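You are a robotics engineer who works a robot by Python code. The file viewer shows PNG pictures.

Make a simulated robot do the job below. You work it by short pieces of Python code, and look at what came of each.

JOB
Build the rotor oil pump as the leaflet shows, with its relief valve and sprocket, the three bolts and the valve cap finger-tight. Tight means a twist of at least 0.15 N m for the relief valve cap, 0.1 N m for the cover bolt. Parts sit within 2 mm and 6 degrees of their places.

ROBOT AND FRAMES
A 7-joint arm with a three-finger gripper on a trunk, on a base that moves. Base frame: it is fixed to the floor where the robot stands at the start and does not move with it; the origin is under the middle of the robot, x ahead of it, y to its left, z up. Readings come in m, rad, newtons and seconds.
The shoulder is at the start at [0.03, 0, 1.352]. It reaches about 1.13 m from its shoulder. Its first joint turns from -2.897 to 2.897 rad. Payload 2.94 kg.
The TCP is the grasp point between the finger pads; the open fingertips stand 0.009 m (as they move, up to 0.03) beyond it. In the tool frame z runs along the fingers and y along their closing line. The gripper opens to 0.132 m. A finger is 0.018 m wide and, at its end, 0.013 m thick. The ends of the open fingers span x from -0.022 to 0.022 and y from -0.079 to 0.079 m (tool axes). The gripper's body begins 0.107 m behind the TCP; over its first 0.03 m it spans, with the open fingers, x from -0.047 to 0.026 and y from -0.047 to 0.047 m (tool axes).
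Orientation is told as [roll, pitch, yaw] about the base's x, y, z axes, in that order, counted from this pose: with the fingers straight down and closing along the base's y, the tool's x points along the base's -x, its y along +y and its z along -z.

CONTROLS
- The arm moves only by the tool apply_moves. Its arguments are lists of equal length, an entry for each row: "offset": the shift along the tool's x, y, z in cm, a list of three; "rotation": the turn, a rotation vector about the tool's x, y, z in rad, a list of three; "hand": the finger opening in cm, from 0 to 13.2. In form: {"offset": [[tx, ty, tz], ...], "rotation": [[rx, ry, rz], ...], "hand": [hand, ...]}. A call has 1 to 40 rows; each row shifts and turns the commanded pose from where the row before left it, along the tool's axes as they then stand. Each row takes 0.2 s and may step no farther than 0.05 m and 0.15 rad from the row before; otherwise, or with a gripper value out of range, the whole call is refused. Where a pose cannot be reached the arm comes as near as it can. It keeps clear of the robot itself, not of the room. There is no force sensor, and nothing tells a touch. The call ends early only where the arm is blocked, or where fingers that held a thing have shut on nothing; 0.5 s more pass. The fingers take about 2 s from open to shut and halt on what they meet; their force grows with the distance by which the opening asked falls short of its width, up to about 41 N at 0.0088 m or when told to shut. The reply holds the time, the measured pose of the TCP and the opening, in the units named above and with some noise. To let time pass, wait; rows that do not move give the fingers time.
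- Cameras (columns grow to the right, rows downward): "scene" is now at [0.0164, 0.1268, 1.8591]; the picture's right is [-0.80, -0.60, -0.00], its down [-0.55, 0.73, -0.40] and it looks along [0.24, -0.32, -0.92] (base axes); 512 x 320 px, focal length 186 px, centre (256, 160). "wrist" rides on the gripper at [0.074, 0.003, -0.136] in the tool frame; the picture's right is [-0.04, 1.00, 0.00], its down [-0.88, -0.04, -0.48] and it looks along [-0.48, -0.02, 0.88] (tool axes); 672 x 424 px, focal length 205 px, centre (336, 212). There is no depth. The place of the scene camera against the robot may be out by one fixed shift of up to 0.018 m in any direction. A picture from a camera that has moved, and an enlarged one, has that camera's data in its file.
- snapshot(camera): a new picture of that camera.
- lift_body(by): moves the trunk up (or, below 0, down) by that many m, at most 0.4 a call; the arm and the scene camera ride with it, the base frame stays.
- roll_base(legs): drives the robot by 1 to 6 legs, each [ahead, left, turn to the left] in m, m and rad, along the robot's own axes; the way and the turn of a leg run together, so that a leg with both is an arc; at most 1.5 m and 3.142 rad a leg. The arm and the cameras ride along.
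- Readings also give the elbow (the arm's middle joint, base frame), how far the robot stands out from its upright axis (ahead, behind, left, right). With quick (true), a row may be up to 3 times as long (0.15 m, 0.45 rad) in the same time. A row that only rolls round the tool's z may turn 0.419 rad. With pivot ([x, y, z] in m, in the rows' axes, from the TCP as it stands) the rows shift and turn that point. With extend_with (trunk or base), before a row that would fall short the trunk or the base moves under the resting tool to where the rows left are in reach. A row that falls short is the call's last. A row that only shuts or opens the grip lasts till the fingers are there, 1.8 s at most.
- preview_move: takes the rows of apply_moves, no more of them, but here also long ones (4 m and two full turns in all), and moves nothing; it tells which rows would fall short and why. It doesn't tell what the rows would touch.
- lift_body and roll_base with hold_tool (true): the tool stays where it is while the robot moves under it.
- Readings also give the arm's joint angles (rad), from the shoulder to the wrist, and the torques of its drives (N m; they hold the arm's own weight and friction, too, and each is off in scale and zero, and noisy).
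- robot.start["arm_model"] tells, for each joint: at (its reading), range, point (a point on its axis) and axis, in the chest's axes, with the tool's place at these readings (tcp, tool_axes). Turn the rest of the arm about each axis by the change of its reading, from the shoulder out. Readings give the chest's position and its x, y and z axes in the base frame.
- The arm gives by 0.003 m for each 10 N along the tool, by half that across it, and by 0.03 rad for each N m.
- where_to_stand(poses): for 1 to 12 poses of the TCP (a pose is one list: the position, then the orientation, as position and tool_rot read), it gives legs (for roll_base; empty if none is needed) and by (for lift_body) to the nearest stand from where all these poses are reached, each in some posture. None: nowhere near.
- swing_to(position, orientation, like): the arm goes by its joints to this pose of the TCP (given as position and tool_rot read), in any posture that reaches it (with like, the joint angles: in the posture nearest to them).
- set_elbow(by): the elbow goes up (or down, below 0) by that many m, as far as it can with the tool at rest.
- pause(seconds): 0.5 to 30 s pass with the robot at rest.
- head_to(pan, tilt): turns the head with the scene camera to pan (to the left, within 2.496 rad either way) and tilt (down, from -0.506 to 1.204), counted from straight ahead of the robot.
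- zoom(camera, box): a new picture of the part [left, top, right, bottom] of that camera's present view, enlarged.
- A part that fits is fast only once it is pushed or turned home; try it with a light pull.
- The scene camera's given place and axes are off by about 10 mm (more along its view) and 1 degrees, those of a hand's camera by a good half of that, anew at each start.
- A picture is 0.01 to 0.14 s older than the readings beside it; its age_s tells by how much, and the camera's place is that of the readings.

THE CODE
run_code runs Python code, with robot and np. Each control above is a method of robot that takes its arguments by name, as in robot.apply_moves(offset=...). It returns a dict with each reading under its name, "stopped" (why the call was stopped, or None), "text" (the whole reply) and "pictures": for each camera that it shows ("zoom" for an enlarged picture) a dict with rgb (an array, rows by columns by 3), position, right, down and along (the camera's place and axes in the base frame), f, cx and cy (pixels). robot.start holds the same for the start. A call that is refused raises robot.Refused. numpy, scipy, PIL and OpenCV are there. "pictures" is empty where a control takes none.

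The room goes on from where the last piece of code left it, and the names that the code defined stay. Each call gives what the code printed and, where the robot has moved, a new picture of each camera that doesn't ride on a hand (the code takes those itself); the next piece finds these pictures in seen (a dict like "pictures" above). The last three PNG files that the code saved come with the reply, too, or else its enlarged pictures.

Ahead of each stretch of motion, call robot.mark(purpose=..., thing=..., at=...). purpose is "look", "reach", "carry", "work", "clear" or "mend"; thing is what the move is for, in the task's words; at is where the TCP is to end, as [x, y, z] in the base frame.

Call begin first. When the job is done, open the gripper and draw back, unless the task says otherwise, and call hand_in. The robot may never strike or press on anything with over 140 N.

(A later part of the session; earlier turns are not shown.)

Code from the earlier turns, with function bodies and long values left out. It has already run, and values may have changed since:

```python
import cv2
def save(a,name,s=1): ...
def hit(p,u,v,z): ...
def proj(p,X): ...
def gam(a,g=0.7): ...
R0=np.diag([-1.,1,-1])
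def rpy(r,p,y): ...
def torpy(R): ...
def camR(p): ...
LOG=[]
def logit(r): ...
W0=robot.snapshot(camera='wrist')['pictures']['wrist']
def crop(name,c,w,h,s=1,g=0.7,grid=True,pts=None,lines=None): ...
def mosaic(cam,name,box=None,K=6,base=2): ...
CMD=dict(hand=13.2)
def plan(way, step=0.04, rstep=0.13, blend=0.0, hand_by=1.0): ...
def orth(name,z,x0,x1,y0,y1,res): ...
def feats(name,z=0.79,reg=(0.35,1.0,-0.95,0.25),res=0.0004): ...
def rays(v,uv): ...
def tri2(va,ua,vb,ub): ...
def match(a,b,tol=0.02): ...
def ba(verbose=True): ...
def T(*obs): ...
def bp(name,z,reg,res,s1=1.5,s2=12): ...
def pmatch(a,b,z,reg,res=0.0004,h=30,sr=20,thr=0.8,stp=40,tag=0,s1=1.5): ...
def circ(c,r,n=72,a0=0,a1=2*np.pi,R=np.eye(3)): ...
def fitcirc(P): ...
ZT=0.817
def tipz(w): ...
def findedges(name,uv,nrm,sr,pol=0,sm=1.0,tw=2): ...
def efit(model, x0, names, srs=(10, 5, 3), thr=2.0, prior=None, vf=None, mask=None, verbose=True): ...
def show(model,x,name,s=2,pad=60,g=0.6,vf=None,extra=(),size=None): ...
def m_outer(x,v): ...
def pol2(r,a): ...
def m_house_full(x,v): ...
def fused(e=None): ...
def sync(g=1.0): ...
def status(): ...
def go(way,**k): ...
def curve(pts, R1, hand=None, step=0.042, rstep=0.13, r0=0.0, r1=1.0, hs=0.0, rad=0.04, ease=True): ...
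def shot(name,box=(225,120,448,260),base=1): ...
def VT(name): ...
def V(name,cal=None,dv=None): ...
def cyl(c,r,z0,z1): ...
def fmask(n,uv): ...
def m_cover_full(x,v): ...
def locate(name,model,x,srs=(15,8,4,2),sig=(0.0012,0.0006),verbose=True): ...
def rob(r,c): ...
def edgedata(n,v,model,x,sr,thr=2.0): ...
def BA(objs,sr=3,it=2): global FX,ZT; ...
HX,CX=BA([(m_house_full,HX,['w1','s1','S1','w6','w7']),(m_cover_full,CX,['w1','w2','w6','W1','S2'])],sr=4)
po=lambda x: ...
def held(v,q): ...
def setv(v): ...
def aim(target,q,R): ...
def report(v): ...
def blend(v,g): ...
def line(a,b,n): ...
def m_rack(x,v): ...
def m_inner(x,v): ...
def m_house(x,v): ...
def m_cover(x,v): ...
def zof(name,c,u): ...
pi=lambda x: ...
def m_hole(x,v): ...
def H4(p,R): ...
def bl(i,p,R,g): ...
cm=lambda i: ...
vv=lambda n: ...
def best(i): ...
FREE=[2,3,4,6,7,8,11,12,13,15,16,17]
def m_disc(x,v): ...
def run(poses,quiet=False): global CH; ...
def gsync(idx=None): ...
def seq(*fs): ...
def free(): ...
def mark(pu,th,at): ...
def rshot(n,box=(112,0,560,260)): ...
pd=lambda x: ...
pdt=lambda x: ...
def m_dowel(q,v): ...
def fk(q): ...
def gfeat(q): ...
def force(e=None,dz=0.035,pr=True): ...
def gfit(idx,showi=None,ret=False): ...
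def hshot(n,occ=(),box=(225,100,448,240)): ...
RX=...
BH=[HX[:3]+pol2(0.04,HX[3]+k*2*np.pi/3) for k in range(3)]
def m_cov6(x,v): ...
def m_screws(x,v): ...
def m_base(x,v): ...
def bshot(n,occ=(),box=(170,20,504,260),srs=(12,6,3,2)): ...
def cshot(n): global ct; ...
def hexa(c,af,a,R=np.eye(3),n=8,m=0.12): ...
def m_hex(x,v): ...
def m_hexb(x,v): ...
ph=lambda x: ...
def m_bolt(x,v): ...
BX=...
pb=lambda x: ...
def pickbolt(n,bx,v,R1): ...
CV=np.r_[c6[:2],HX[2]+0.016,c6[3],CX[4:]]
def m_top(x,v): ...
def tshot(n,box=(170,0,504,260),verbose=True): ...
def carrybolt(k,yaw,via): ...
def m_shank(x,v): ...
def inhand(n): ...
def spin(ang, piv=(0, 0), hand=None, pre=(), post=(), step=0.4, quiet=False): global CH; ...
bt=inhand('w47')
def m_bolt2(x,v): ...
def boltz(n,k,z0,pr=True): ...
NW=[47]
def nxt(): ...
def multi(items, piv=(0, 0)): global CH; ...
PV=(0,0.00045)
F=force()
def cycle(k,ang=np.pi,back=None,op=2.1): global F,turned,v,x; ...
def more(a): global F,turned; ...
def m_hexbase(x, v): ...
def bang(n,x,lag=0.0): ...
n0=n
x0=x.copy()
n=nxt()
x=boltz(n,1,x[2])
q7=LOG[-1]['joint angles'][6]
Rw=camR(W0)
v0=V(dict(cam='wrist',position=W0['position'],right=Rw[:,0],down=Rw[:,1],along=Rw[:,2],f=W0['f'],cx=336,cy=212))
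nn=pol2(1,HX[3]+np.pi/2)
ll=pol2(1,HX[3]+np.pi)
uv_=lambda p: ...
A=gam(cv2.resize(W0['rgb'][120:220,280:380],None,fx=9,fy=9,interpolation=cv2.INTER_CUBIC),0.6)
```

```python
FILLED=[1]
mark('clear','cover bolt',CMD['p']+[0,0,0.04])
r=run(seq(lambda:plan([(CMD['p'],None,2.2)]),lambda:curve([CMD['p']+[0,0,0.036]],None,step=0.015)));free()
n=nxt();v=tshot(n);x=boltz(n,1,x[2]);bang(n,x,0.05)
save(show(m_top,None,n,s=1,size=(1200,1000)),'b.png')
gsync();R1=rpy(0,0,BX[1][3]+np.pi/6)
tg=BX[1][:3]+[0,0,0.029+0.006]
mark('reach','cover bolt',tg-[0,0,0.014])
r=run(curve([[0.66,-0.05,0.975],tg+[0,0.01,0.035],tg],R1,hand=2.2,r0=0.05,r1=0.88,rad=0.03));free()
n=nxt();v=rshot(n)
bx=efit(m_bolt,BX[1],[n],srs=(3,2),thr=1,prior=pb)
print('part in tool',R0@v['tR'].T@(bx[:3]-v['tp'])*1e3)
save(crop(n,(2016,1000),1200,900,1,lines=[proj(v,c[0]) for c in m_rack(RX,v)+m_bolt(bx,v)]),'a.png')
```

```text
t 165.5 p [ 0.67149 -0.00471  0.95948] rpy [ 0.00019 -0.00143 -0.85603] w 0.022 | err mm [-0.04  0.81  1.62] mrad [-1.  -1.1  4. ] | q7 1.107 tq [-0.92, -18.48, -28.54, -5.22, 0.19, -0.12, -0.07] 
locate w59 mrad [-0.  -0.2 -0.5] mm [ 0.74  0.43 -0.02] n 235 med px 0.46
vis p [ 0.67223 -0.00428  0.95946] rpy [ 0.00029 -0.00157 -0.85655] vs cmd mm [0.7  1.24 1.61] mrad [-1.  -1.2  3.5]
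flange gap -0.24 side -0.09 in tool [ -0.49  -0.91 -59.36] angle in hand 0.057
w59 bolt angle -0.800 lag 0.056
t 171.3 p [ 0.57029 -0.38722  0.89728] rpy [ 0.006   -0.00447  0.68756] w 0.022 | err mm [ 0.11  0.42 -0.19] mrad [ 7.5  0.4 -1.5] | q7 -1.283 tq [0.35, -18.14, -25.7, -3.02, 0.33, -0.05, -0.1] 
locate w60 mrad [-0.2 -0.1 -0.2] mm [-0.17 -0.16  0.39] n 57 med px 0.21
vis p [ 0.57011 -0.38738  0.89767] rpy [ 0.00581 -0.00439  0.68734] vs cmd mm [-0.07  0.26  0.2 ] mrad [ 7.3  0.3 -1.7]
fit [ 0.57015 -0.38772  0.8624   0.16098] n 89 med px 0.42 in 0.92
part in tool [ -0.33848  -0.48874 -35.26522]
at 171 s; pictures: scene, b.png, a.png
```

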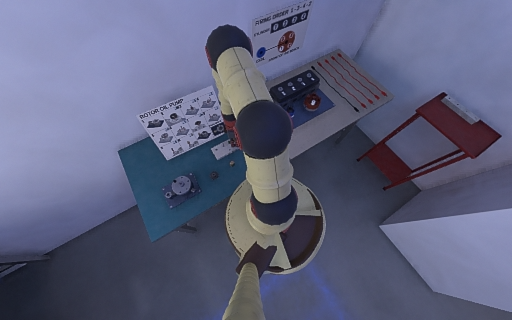

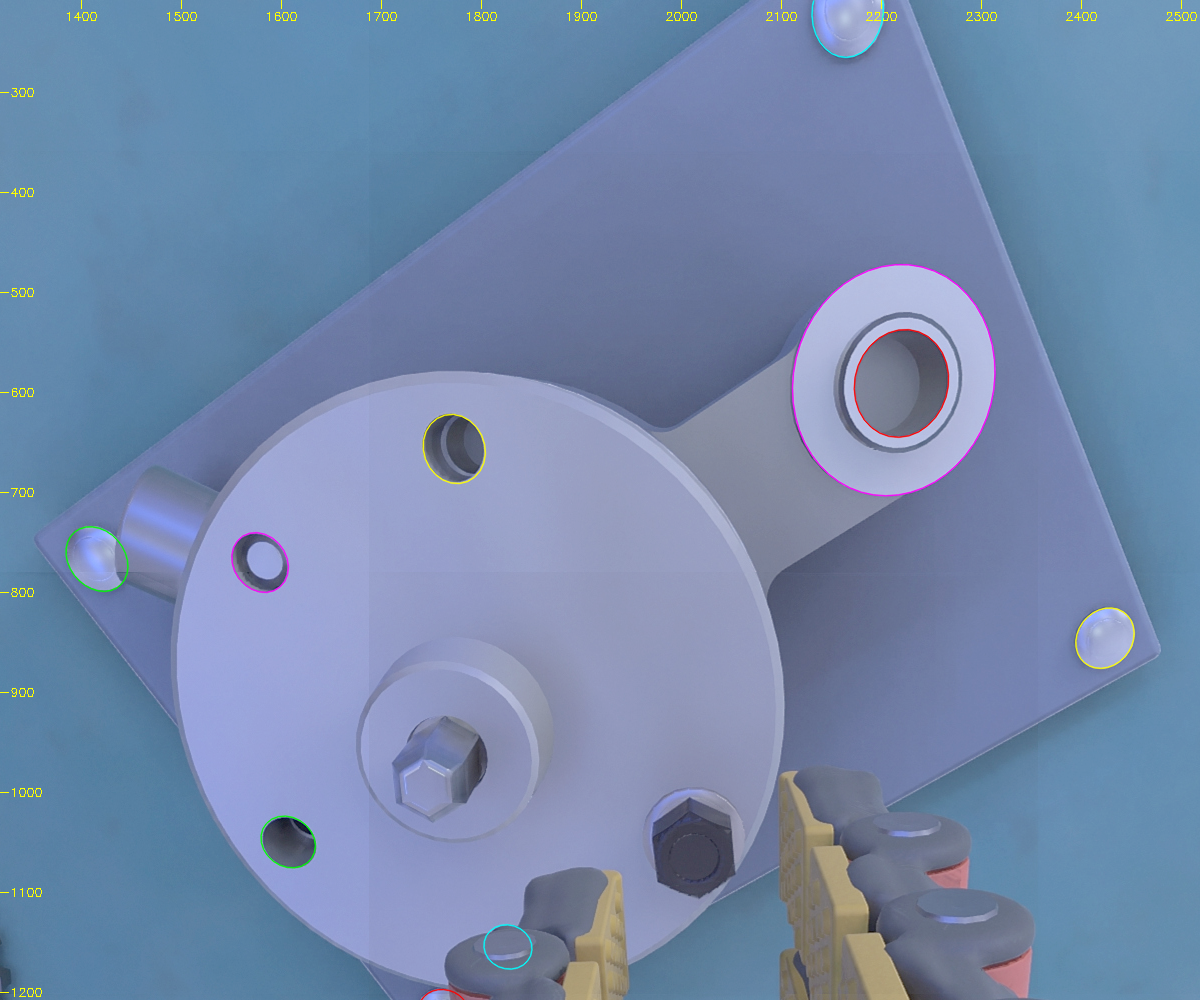

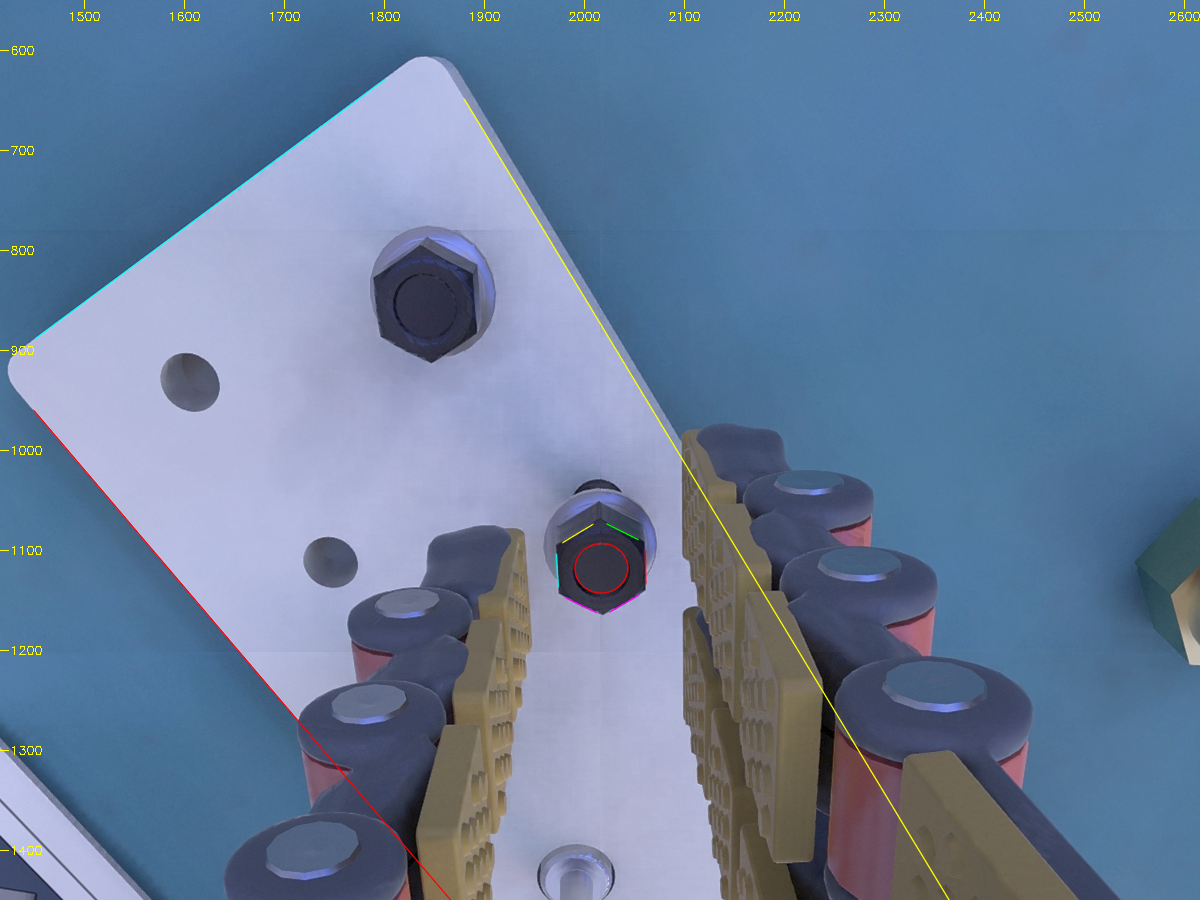

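```python
def pickbolt(n,bx,v,R1):
    blend(v,0.5);tg=aim([bx[0],bx[1],0.8841],[0.0002,0.0005,0],R1)
    r=go([(tg,R1,None,0.006),(tg,R1,0.5)]);force()
    v=rshot(n)
    b2=efit(m_bolt,bx,[n],srs=(5,2),thr=1,prior=pb)
    q=R0@v['tR'].T@(b2[:3]-v['tp']);print('part in tool',q*1e3)
    save(show(m_bolt,b2,n,s=3,size=(260,260)),'b.png')
    return v,q
v,qd=pickbolt(nxt(),bx,v,R1)
assert 0.011<LOG[-1]['width']<0.0135 and np.linalg.norm(qd[:2])<0.002
R1=carrybolt(2,2.1,[0.585,-0.07,0.985])
def hover(k):
    global v,bt
    n=nxt();v=tshot(n);bt=inhand(n);vt=VT(n)
    save(np.hstack([show(m_top,None,n,s=0.7,size=(1200,1143)),crop(n,(2020,1090),200,200,4,lines=[proj(vt,circ(bt[:3]-[0,0,z],r_)) for z,r_ in((0.011,0.0086),(0.040,0.004))]+[proj(v,circ(BH[k]+[0,0,0.016],0.0046))])]),'a.png')
    print('straight tip - hole',(held(v,bt[:3]-[0,0,0.041])-BH[k])*1e3)
hover(2)
```

```text
t 173.7 p [ 0.57072 -0.38754  0.88412] rpy [ 0.00276 -0.00362  0.6951 ] w 0.0118 | err mm [0.4  0.69 0.02] mrad [ 4.4 -1.   6. ] | q7 -1.285 tq [-0.3, -18.59, -26.04, -2.9, 0.28, -0.09, -0.1] 
pushes with N [ 0.1 -0.  -0.2] twist -0.01 dtau [ 0.1  -0.23  0.03  0.17  0.04 -0.08 -0.01]
locate w61 mrad [-0.4  0.1  0.1] mm [-0.43 -0.77  0.26] n 52 med px 0.16
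vis p [ 0.57029 -0.38831  0.88438] rpy [ 0.00253 -0.00334  0.69517] vs cmd mm [-0.03 -0.08  0.28] mrad [ 4.1 -1.   6.1]
fit [ 0.57009 -0.38775  0.8624   0.24858] n 89 med px 0.60 in 0.70
part in tool [  0.12751   0.5     -21.98326]
t 179.8 p [0.60595 0.02078 0.95839] rpy [-0.00113 -0.00271  2.09923] w 0.0117 | err mm [-1.13  0.57  2.06] mrad [ 2.9  0.4 -0.8] | q7 -1.778 tq [-0.18, -17.04, -26.63, -3.65, 0.12, -0.12, -0.03] 
locate w62 mrad [-0.1 -0.4 -0.1] mm [ 0.48 -0.54 -0.58] n 257 med px 0.47
vis p [0.60643 0.02024 0.95781] rpy [-0.00145 -0.00245  2.0991 ] vs cmd mm [-0.65  0.03  1.48] mrad [ 2.8 -0.  -0.9]
fit [ 0.00009  0.00055 -0.02198 -0.48843] n 88 med px 0.68 in 0.60
straight tip - hole [-0.6772   0.15622 21.48074]
at 180 s; pictures: scene, b.png, a.png
```

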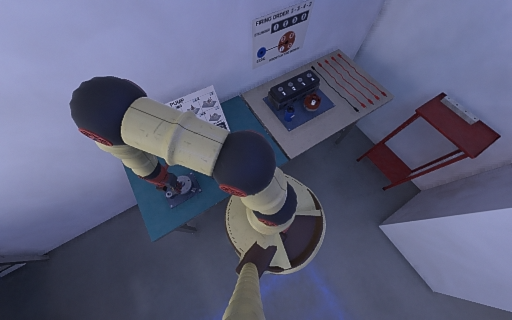

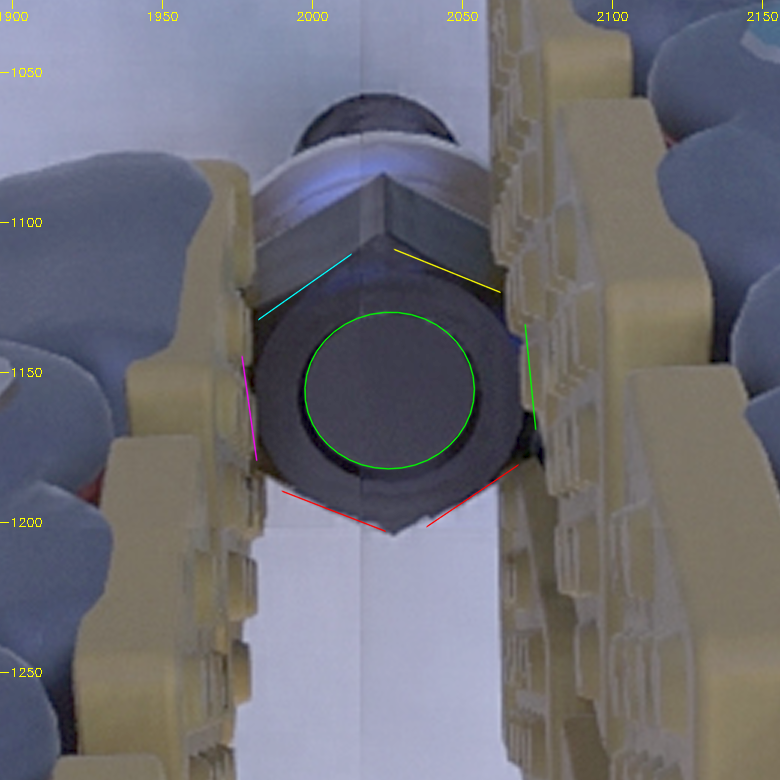

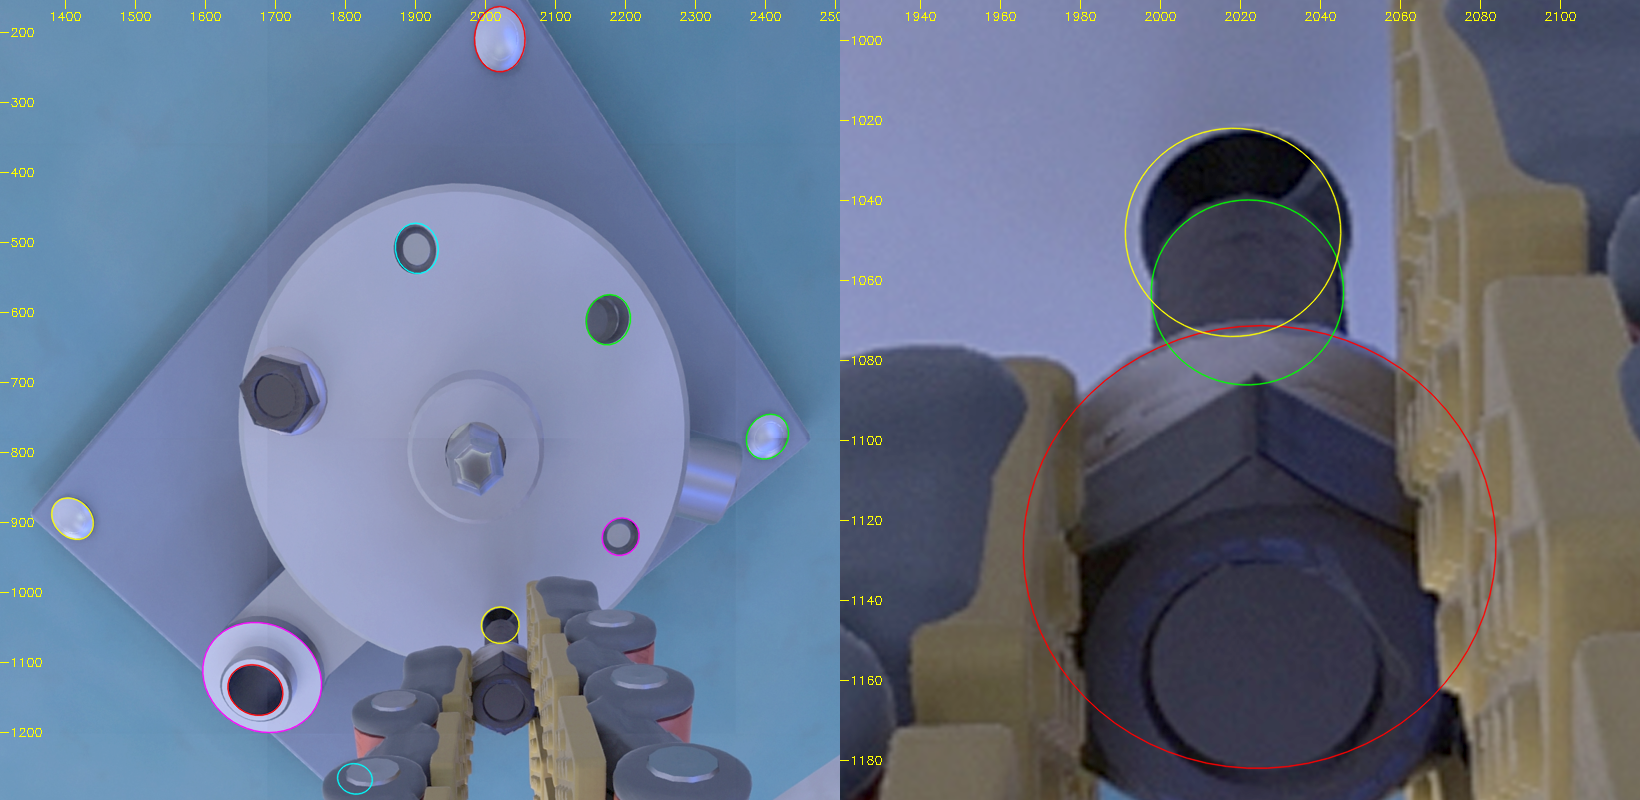

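```python
def refitcover(ns):
    global CV
    for n in ns: locate(n,lambda x,v:m_top(x,v)[:6],None,srs=(3,2))
    c=efit(lambda x,v:[m_cover_full(np.r_[x[:2],CV[2],x[2],CV[4:]],v)[k] for k in range(5) if k not in FILLED],CV[[0,1,3]],ns,srs=(3,2),mask=fmask)
    CV[[0,1,3]]=c;print('cover offset',(CV[:4]-HX[:4])*1e3)
refitcover(['w59','w62']);v=V('w62')
def dropbolt(k,qt):
    global v,x,F
    blend(v,0.5);tg=aim(BH[k],qt,R1);off=np.r_[(CV[:3]+pol2(0.04,CV[3]+k*2*np.pi/3)-BH[k])[:2],0]
    r=go([(tg+off+[0,0,0.0185],R1,None,0.003),(tg+off+[0,0,0.012],R1,None,0.0035)]);F=force()
    if F[2]>-4:
        r=go([(tg+off*0.3+[0,0,0.002],R1,None,0.005),(tg+off*0.3+[0,0,-0.003],R1,None,0.0025)]);F=force()
    if F[2]>-4:
        r=go([(tg+[0,0,-0.0112],R1,None,0.003)]);F=force()
    n=nxt();v=tshot(n);print('tip - hole',(held(v,qt)-BH[k])*1e3);x=boltz(n,k,held(v,qt)[2]+0.041)
    save(crop(n,(2020,1110),240,240,4),'a.png')
dropbolt(2,bt[:3]-[0.0001,0,0.041])
```

```text
locate w59 mrad [ 0.2 -0.1 -0.3] mm [0.7  0.35 0.28] n 162 med px 0.42
locate w62 mrad [ 0.  -0.3  0.4] mm [ 0.53 -0.57 -0.6 ] n 170 med px 0.38
fit [ 0.63161 -0.01115 -1.92403] n 159 med px 0.67 in 0.67
cover offset [-0.27769 -0.22816 16.       9.28541]
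t 180.9 p [0.6054  0.02108 0.94917] rpy [-0.00015 -0.00029  2.10282] w 0.0117 | err mm [-1.1   1.2   0.85] mrad [0.3 0.  2.8] | q7 -1.768 tq [-0.96, -16.83, -26.56, -3.31, 0.19, -0.04, -0.08] 
pushes with N [-0.2  0.4 -0.6] twist 0.00 dtau [-0.57  0.13  0.07  0.37 -0.04 -0.02  0.  ]
t 182.3 p [0.60589 0.02047 0.93259] rpy [-0.0013   0.00175  2.10034] w 0.0117 | err mm [-1.    0.26 -0.73] mrad [-0.9 -2.   0.3] | q7 -1.759 tq [-1.75, -17.12, -25.25, -2.6, 0.19, 0.34, -0.04] 
pushes with N [-1.7  1.   0.2] twist 0.04 dtau [-1.36  0.08  1.19  0.86 -0.04  0.36  0.04]
t 183.0 p [0.60635 0.02114 0.92779] rpy [0.00094 0.00128 2.10111] w 0.0121 | err mm [-0.71  0.79  2.66] mrad [-1.6  0.2  1.1] | q7 -1.761 tq [-2.1, -15.48, -25.42, -4.25, 0.47, -1.16, -0.07] 
pushes with N [ 2.2  4.4 -8.7] twist 0.01 dtau [-1.71  1.9   0.96 -0.86  0.24 -1.14  0.01]
locate w63 mrad [ 0.4 -0.2 -0.1] mm [ 0.66 -0.95  0.1 ] n 229 med px 0.34
vis p [0.60701 0.02019 0.92789] rpy [0.00059 0.00104 2.10098] vs cmd mm [-0.05 -0.16  2.76] mrad [-1.2 -0.   1. ]
tip - hole [-0.04592 -0.23457 -8.43531]
flange gap 5.33 side 0.11 in tool [  0.13   0.53 -22.22] angle in hand 0.091
at 183 s; pictures: scene, a.png
```

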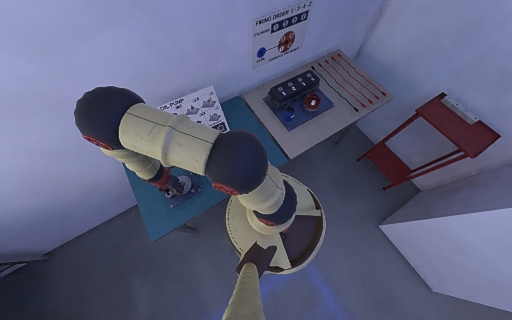

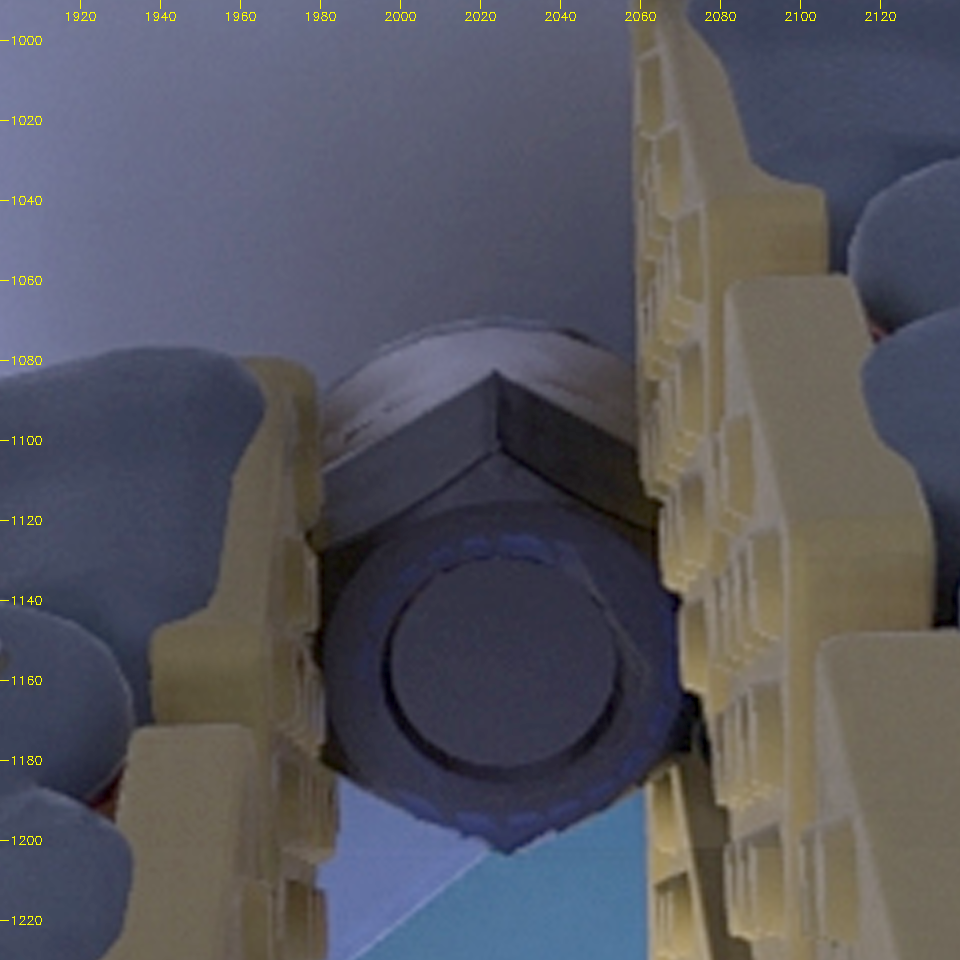

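```python
mark('work','cover bolt',BH[2]+[0,0,0.049])
multi([('d',np.array([-0.0002,-0.0005,0.0012])),('r',np.pi)],PV);F=force();turned=np.pi
n=nxt();v=tshot(n,verbose=False);x=boltz(n,2,x[2]-0.0006);y=bang(n,x)
def lagnow():
    n='w%d'%NW[0];y=bang(n,x);return y[3]+np.pi/6-torpy(V(n)['tR'])[2]
for i in range(3):
    tw=cycle(2)
    if abs(lagnow())>0.07 or np.linalg.norm(F)>15: break
```

```text
t 185.4 p [0.60616 0.02033 0.92697] rpy [-0.00049 -0.00193 -1.04078] w 0.0114 | err mm [0.08 0.93 0.64] mrad [-1.9 -0.6  0.8] | q7 1.381 tq [-1.51, -16.99, -26.4, -3.93, 0.36, -0.65, -0.05] 
pushes with N [ 1.1  2.7 -3.4] twist 0.03 dtau [-1.12  0.34 -0.03 -0.55  0.13 -0.63  0.03]
vis p [0.60593 0.02011 0.92733] rpy [-0.00044 -0.00208 -1.04089] vs cmd mm [-0.15  0.71  1.01] mrad [-2.  -0.7  0.7]
flange gap 4.48 side -0.02 in tool [  0.32   0.53 -22.51] angle in hand 0.045
w64 bolt angle -1.053 lag -0.013
t 191.2 p [0.60579 0.02037 0.9257 ] rpy [-0.00287 -0.00076 -1.04582] w 0.0123 | err mm [-0.23  1.14 -0.33] mrad [-2.1  2.1 -4.2] | q7 1.389 tq [-0.97, -18.47, -27.87, -4.36, 0.55, -0.98, -0.21] 
pushes with N [ 1.8  3.2 -1.6] twist -0.13 dtau [-0.58 -1.07 -1.55 -1.02  0.32 -0.96 -0.13]
vis p [0.60602 0.02012 0.92585] rpy [-0.00275 -0.00128 -1.04559] vs cmd mm [ 0.01  0.89 -0.18] mrad [-2.5  1.7 -4. ]
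turns 1.00 flange gap 3.94 side -0.09 in tool [  0.31   0.43 -21.56] angle in hand -0.004
w65 bolt angle -1.058 lag -0.012
t 196.9 p [0.60551 0.01997 0.92512] rpy [-0.00059 -0.00309 -1.04046] w 0.0123 | err mm [-0.4   0.93 -0.36] mrad [-3.  -1.1  1.1] | q7 1.388 tq [-0.33, -18.16, -26.11, -2.21, 0.08, 0.76, -0.09] 
pushes with N [-2.1 -1.7  4.4] twist -0.01 dtau [ 0.06 -0.88  0.17  1.1  -0.15  0.78 -0.01]
vis p [0.60586 0.02018 0.92533] rpy [-0.00018 -0.00337 -1.04019] vs cmd mm [-0.05  1.13 -0.15] mrad [-3.  -1.5  1.4]
turns 1.50 flange gap 3.31 side -0.07 in tool [  0.39   0.5  -21.67] angle in hand 0.012
w66 bolt angle -1.045 lag -0.005
t 202.6 p [0.60594 0.02015 0.92387] rpy [ 0.00178  0.00432 -1.0412 ] w 0.0129 | err mm [-0.1   1.   -0.98] mrad [4.6 0.6 0.4] | q7 1.347 tq [2.29, -17.9, -26.77, -3.46, -0.12, -0.08, -0.2] 
pushes with N [ 1.9 -5.2  1.2] twist -0.12 dtau [ 2.68 -0.5  -0.61 -0.23 -0.35 -0.06 -0.12]
vis p [0.60591 0.02068 0.92422] rpy [ 0.00176  0.0042  -1.03983] vs cmd mm [-0.13  1.54 -0.64] mrad [4.5 0.6 1.8]
turns 2.00 flange gap 2.19 side -0.08 in tool [  0.97   0.16 -21.68] angle in hand -0.040
w67 bolt angle -1.093 lag -0.053
at 203 s; pictures: scene, a.png
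```

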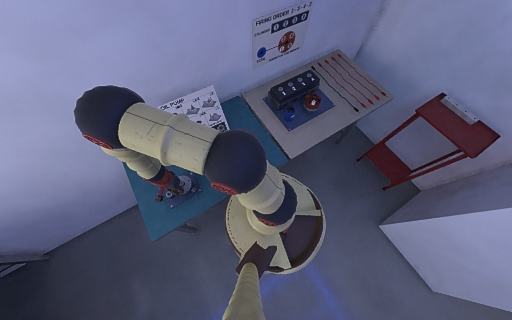

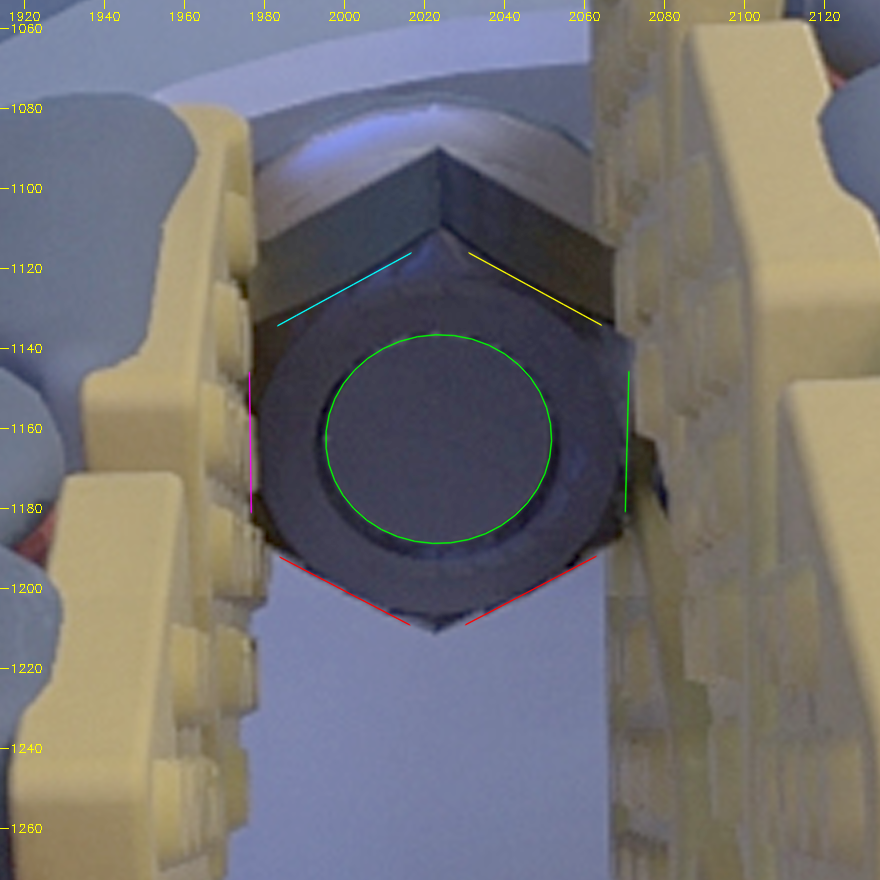

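```python
for i in range(4):
    tw=cycle(2);lg=lagnow()
    if lg>0.09 or np.linalg.norm(F)>15 or x[2]-BH[2][2]-0.027<0.0003: break
```

```text
t 208.3 p [0.60598 0.02056 0.92385] rpy [ 0.0002   0.00423 -1.04546] w 0.0129 | err mm [0.06 1.1  0.12] mrad [ 3.8  2.  -3.9] | q7 1.349 tq [0.54, -18.27, -27.76, -4.29, -1.17, -0.83, 0.32] 
pushes with N [ 4.9 -7.5 -0.8] twist 0.40 dtau [ 0.93 -0.78 -1.63 -1.07 -1.4  -0.81  0.4 ]
vis p [0.60561 0.02084 0.92375] rpy [ 0.00008  0.00404 -1.04446] vs cmd mm [-0.31  1.39  0.02] mrad [ 3.5  2.  -2.9]
turns 2.50 flange gap 1.58 side -0.19 in tool [  1.25   0.26 -21.82] angle in hand -0.033
w68 bolt angle -1.126 lag -0.081
t 214.0 p [0.60609 0.01983 0.92309] rpy [-0.00078 -0.00381 -1.03901] w 0.0122 | err mm [ 0.46 -0.03 -0.04] mrad [-3.7 -1.3  2.6] | q7 1.386 tq [0.15, -17.34, -24.57, -2.06, 0.21, 0.85, -0.12] 
pushes with N [-2.2 -1.7  2.4] twist -0.04 dtau [ 0.54  0.09  1.57  1.16 -0.02  0.87 -0.04]
vis p [0.60603 0.02    0.92303] rpy [-0.00034 -0.00388 -1.03932] vs cmd mm [ 0.4   0.14 -0.1 ] mrad [-3.5 -1.7  2.3]
turns 3.00 flange gap 1.51 side 0.01 in tool [  0.14   0.53 -21.18] angle in hand 0.013
w69 bolt angle -1.084 lag -0.045
t 219.6 p [0.60636 0.01973 0.92303] rpy [-0.00113 -0.00269 -1.04473] w 0.0128 | err mm [ 0.6  -0.23 -0.02] mrad [-2.9 -0.4 -3.1] | q7 1.393 tq [-3.89, -18.47, -26.86, -3.03, 0.72, 0.28, -0.17] 
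pushes with N [-3.4  6.7  3.6] twist -0.09 dtau [-3.5  -1.02 -0.76  0.17  0.49  0.3  -0.09]
vis p [0.60672 0.01954 0.92286] rpy [-0.00084 -0.00282 -1.04476] vs cmd mm [ 0.96 -0.42 -0.19] mrad [-2.9 -0.7 -3.2]
turns 3.50 flange gap 0.75 side -0.11 in tool [ -0.58   0.06 -21.76] angle in hand 0.024
w70 bolt angle -1.028 lag 0.017
t 225.3 p [0.60605 0.01997 0.92175] rpy [-0.00002 -0.00064 -1.04049] w 0.0121 | err mm [ 0.08  0.41 -0.55] mrad [-0.6 -0.3  1.1] | q7 1.372 tq [-1.55, -18.44, -28.38, -3.83, 0.24, 0.09, -0.06] 
pushes with N [-0.7  1.5  4.3] twist 0.02 dtau [-1.16 -0.99 -2.29 -0.64  0.01  0.11  0.02]
vis p [0.60592 0.02023 0.92202] rpy [ 0.00032 -0.00075 -1.03997] vs cmd mm [-0.04  0.67 -0.28] mrad [-0.5 -0.7  1.6]
turns 4.00 flange gap 0.13 side 0.00 in tool [  0.47   0.48 -21.55] angle in hand -0.027
w71 bolt angle -1.026 lag 0.014
at 225 s; pictures: scene, a.png
```

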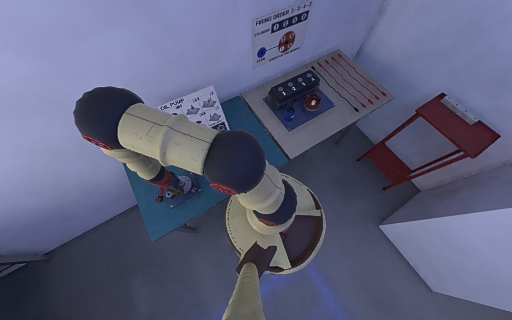

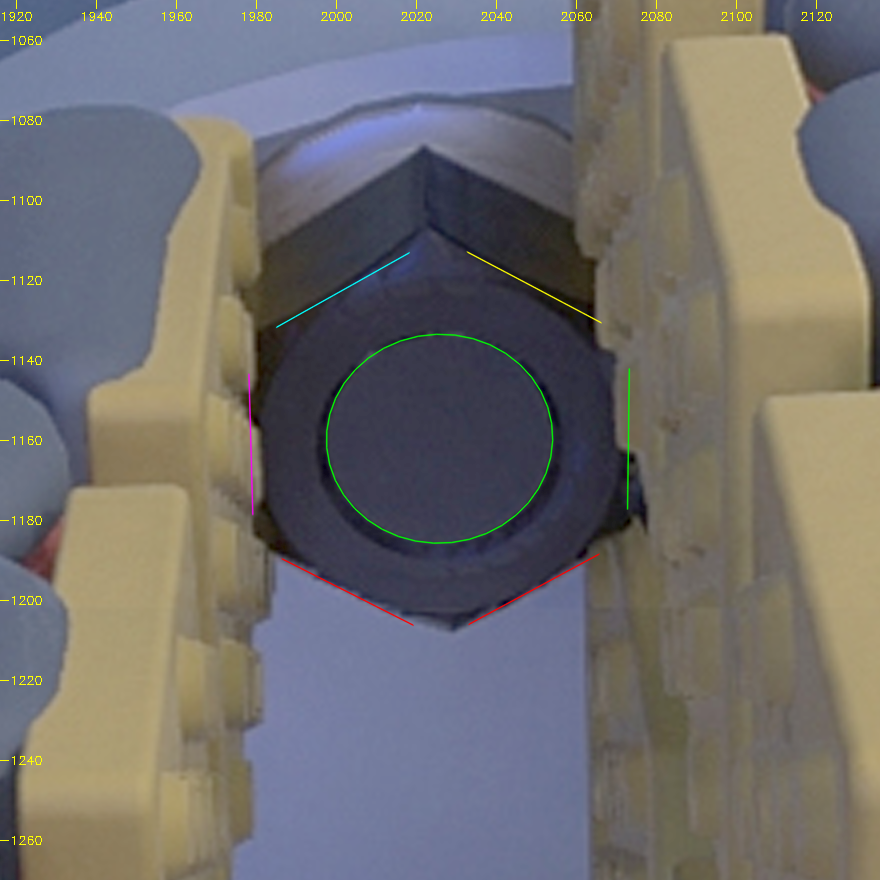

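```python
def final(k,items):
    global v,x,F
    multi(items,PV);F=force()
    n=nxt();v=tshot(n,verbose=False);x=boltz(n,k,x[2]);y=bang(n,x,0.15)
    save(show(m_hexbase,y,n,s=4,size=(220,220)),'a.png');return y
y=final(2,[('h',2.1),('r',-np.pi/3),('h',0.2),('r',0.5,0.2)])
```

```text
t 229.0 p [0.60556 0.01981 0.92244] rpy [-0.0019  -0.00378 -0.48359] w 0.0121 | err mm [-0.59  0.42  0.14] mrad [-3.5 -2.4 10.8] | q7 0.831 tq [-0.67, -17.7, -27.88, -4.31, 0.88, -0.51, 0.13] 
pushes with N [0.3 4.1 0. ] twist 0.21 dtau [-0.28 -0.24 -1.77 -1.11  0.65 -0.49  0.21]
vis p [0.60555 0.01994 0.92256] rpy [-0.00176 -0.00396 -0.48305] vs cmd mm [-0.59  0.55  0.26] mrad [-3.4 -2.7 11.3]
flange gap -0.03 side 0.04 in tool [  0.77   0.67 -22.25] angle in hand -0.002
w72 bolt angle -0.393 lag 0.090
at 229 s; pictures: scene, a.png
```

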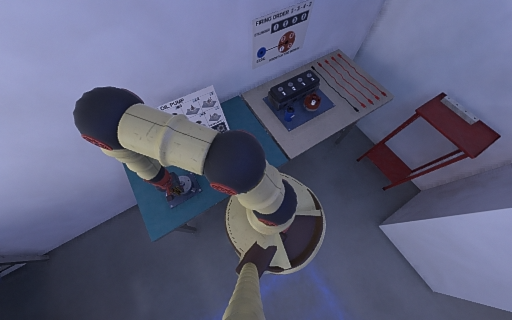

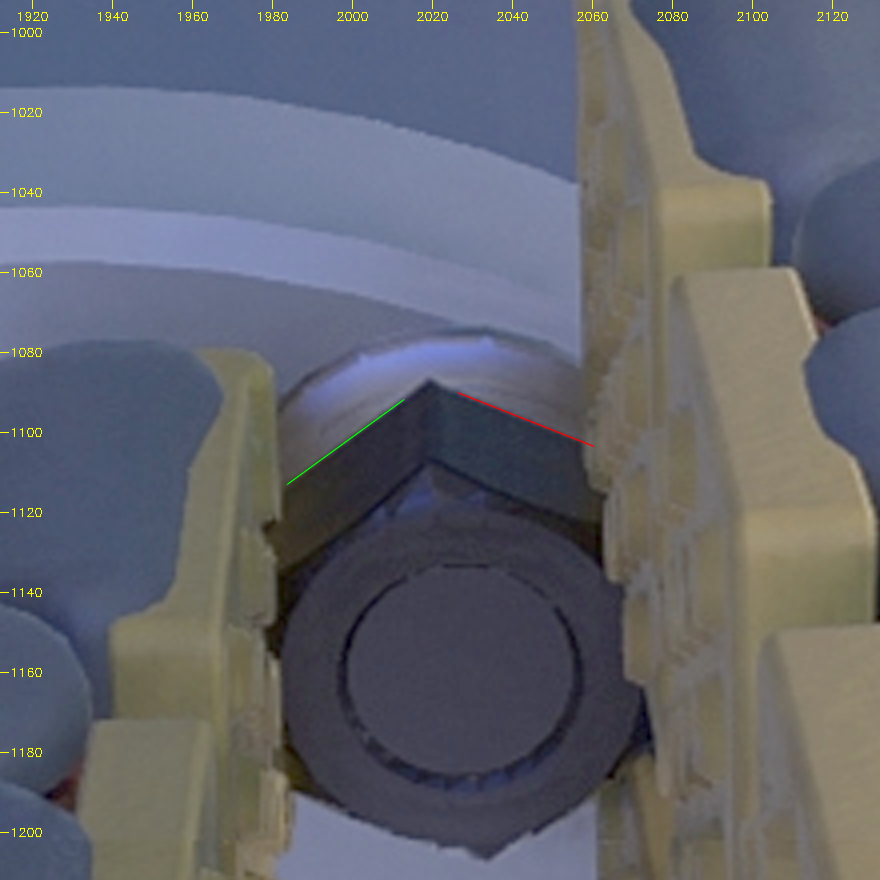

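```python
y=final(2,[('r',0.12)])
```

```text
t 229.5 p [0.60458 0.0198  0.92274] rpy [ 0.0007  -0.00175 -0.60199] w 0.0123 | err mm [-1.52  0.38  0.44] mrad [-0.4 -1.8 12.4] | q7 0.939 tq [2.35, -18.41, -28.04, -4.59, 0.42, -0.87, 0.23] 
pushes with N [ 3.4 -1.8 -0.7] twist 0.31 dtau [ 2.74 -0.96 -1.9  -1.37  0.19 -0.85  0.31]
vis p [0.60507 0.02    0.92272] rpy [ 0.00053 -0.00223 -0.60107] vs cmd mm [-1.03  0.58  0.42] mrad [-0.8 -2.1 13.3]
flange gap -0.06 side -0.11 in tool [  1.16   0.79 -22.43] angle in hand 0.116
w73 bolt angle -0.400 lag 0.201
at 229 s; pictures: scene, a.png
```

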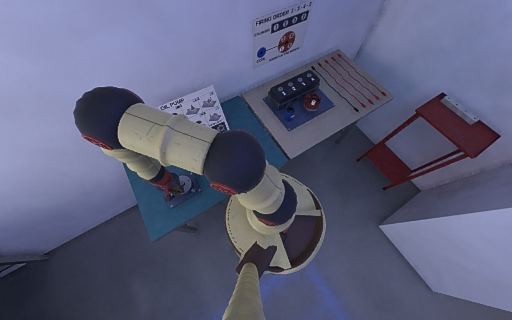

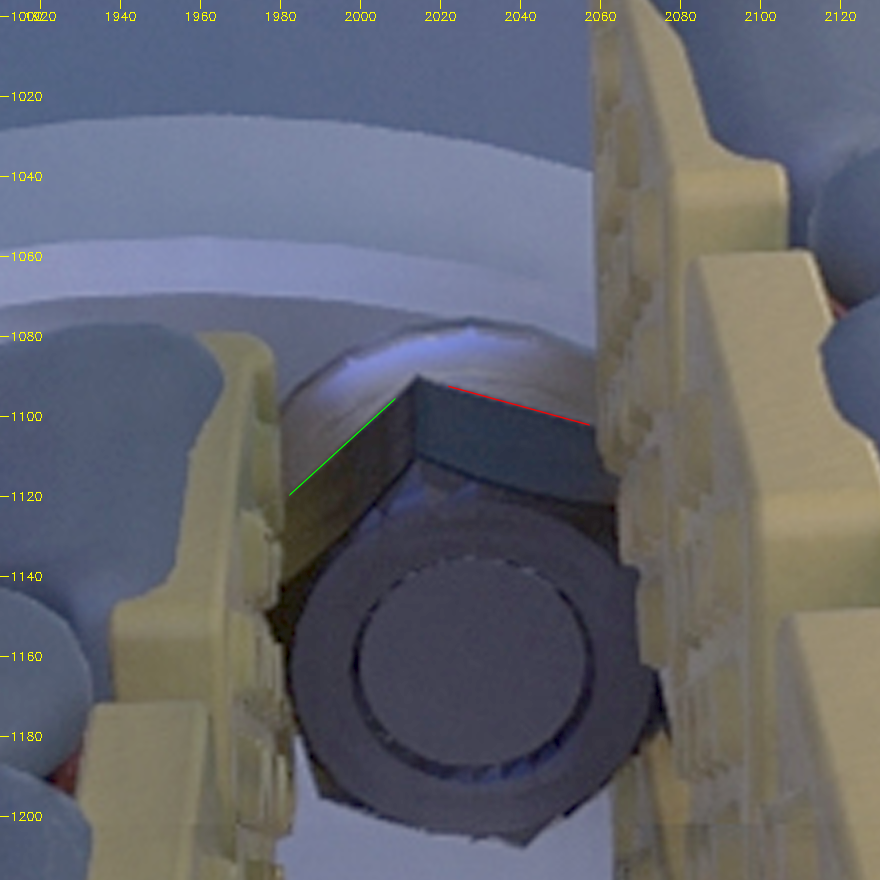

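```python
FILLED=[1,2]
mark('clear','cover bolt',[0.6,0.015,0.985])
r=run(seq(lambda:plan([(CMD['p'],None,2.2)]),lambda:curve([CMD['p']+[0,0,0.04],[0.6,0.015,0.985]],None,step=0.02,rad=0.01)));free()
n=nxt();v=tshot(n)
save(show(m_top,None,n,s=1,size=(1200,1000)),'b.png')
s74=mosaic('scene','s74',None)
o=gam(orth('s74',0.0,-0.9,0.7,-1.5,0.3,0.002)).astype(np.uint8).copy()
for c,col in (((0.1385,-0.1347),(0,255,0)),((0.039,-0.397),(255,255,0))): cv2.circle(o,(int((0.3-c[1])/0.002),int((0.7-c[0])/0.002)),144,col,1)
save(o,'a.png')
```

```text
t 231.6 p [0.60061 0.0153  0.98541] rpy [-0.00006 -0.00131 -0.61286] w 0.022 | err mm [0.61 0.3  0.41] mrad [-0.8 -1.   1.5] | q7 0.946 tq [-0.8, -16.2, -27.08, -4.36, 0.12, 0.03, -0.05] 
locate w74 mrad [ 0.2 -0.2  0.6] mm [0.03 0.22 0.27] n 165 med px 0.33
vis p [0.60064 0.01552 0.98568] rpy [ 0.00017 -0.00136 -0.61223] vs cmd mm [0.64 0.52 0.68] mrad [-0.6 -1.2  2.2]
at 232 s; pictures: scene, b.png, a.png
```

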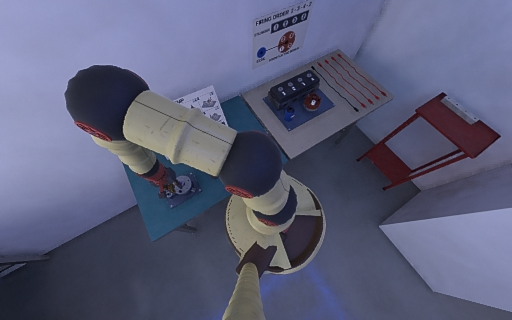

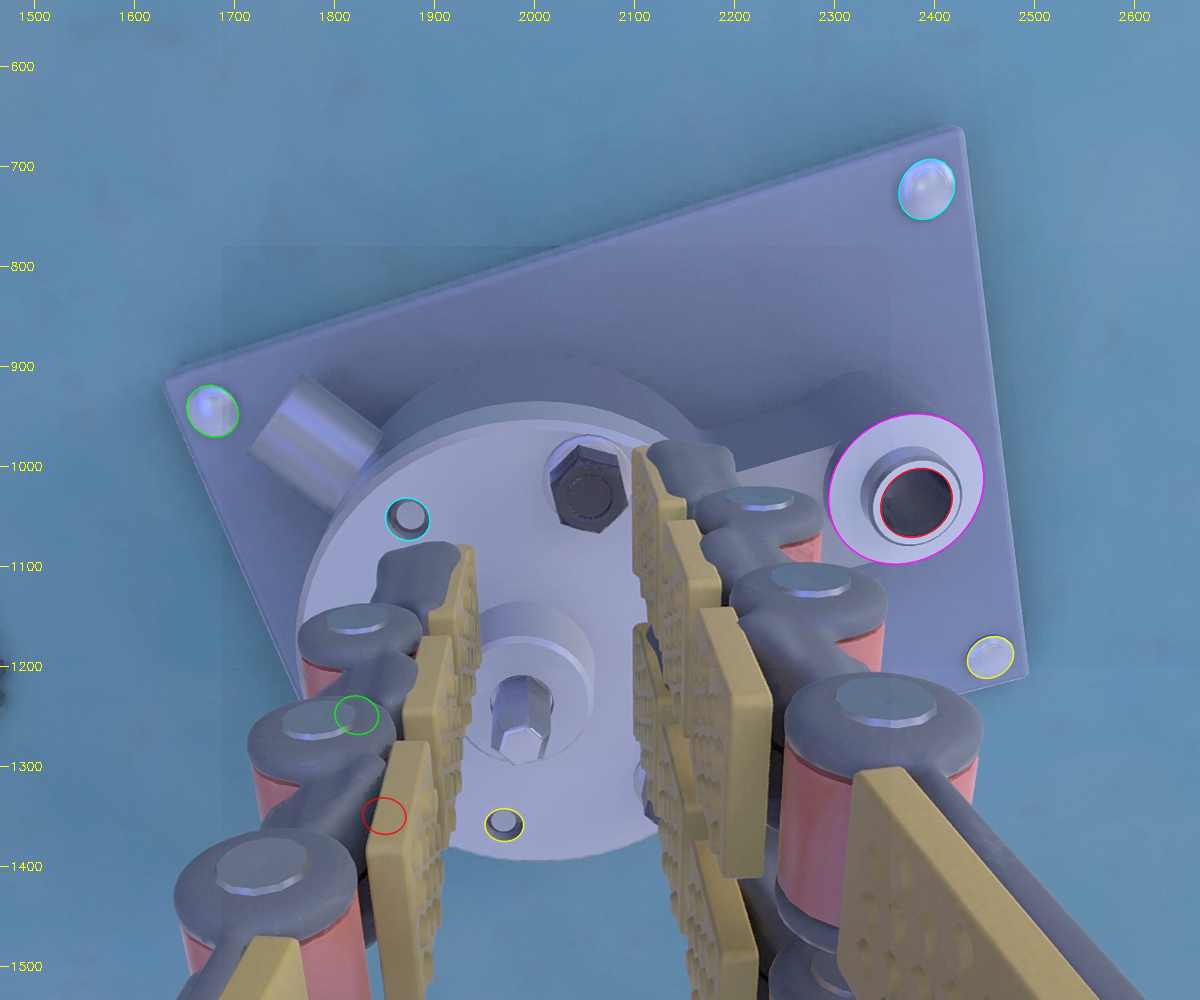

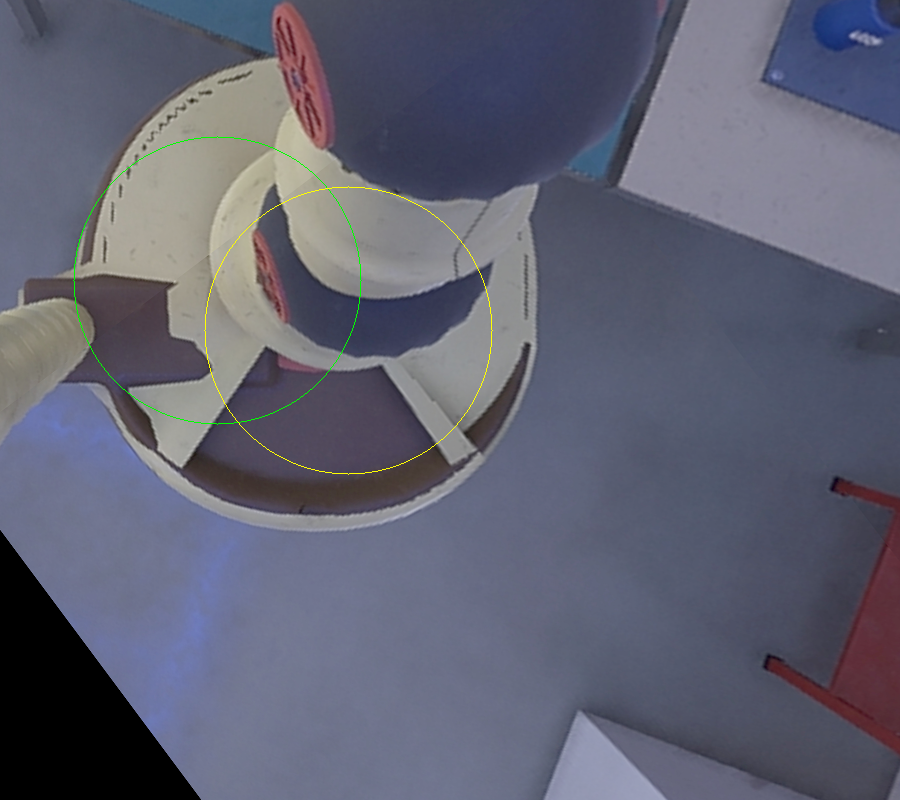

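```python
mark('reach','cover bolt',BX[0][:3]+[0,0,0.021])
r=robot.roll_base(legs=[[-0.108,-0.28,0.0]]);logit(r);print(r['text'])
sync();CH=H4(CMD['p'],CMD['R']);LOG[-1]['ch']=CH.copy();LOG[-1]['cmd']=dict(CMD);free();I0=len(FREE)-1
def gsync(idx=None):
    M=gfit(idx or FREE[I0:])@CH;CMD['p'],CMD['R']=M[:3,3].copy(),M[:3,:3].copy()
assert not r['stopped']
R1=rpy(0,0,BX[0][3]+np.pi/6+np.pi/3)
tg=BX[0][:3]+[0,0,0.029+0.010]
r=run(curve([tg+[0,0.005,0.04],tg],R1,hand=2.2,r1=0.92,rad=0.03,rstep=0.145));free()
n=nxt();v=rshot(n)
bx=efit(m_bolt,BX[0],[n],srs=(3,2),thr=1,prior=pb)
print('part in tool',R0@v['tR'].T@(bx[:3]-v['tp'])*1e3)
save(crop(n,(2016,1000),1200,900,1,lines=[proj(v,c[0]) for c in m_rack(RX,v)+m_bolt(bx,v)]),'a.png')
```

```text
clock: 234.3
position: [0.4947, -0.2654, 0.9856]
tool_rot: [0.0, -0.002, -0.608]
width: 0.022
joint angles: [-0.328, 0.3, 0.775, 1.749, -0.003, 0.312, 0.944]
joint torques: [-1.48, -15.81, -27.38, -4.46, 0.13, -0.02, -0.05]
elbow: [0.3296, -0.3255, 1.6353]
trunk travel left (down, up): [-0.416, 0.124]
robot x, y, heading: [0.0325, -0.4177, 0.001]
stands out: [0.522, 0.289, 0.27, 0.27]
chest position: [0.0377, -0.4134, 1.3511]
chest axes: [[1.0, 0.006, -0.0039], [-0.006, 1.0, -0.0017], [0.0039, 0.0017, 1.0]]
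head pan, tilt: [-0.923, 1.155]
t 240.3 p [ 0.55401 -0.42944  0.90172] rpy [0.00152 0.00062 1.73236] w 0.022 | err mm [-0.56 -0.66  0.15] mrad [-0.9  1.4  0.1] | q7 -1.765 tq [-0.92, -18.47, -26.46, -3.66, 0.08, -0.12, -0.04] 
locate w75 mrad [-0.1 -0.1  0.2] mm [ 0.37 -0.43  0.24] n 71 med px 0.09
vis p [ 0.55438 -0.42987  0.90196] rpy [0.0014  0.00077 1.73258] vs cmd mm [-0.19 -1.09  0.39] mrad [-1.   1.3  0.3]
fit [ 0.55454 -0.42874  0.8624   0.15688] n 89 med px 0.31 in 0.87
part in tool [  1.11644  -0.39884 -39.56103]
at 240 s; pictures: scene, a.png
```

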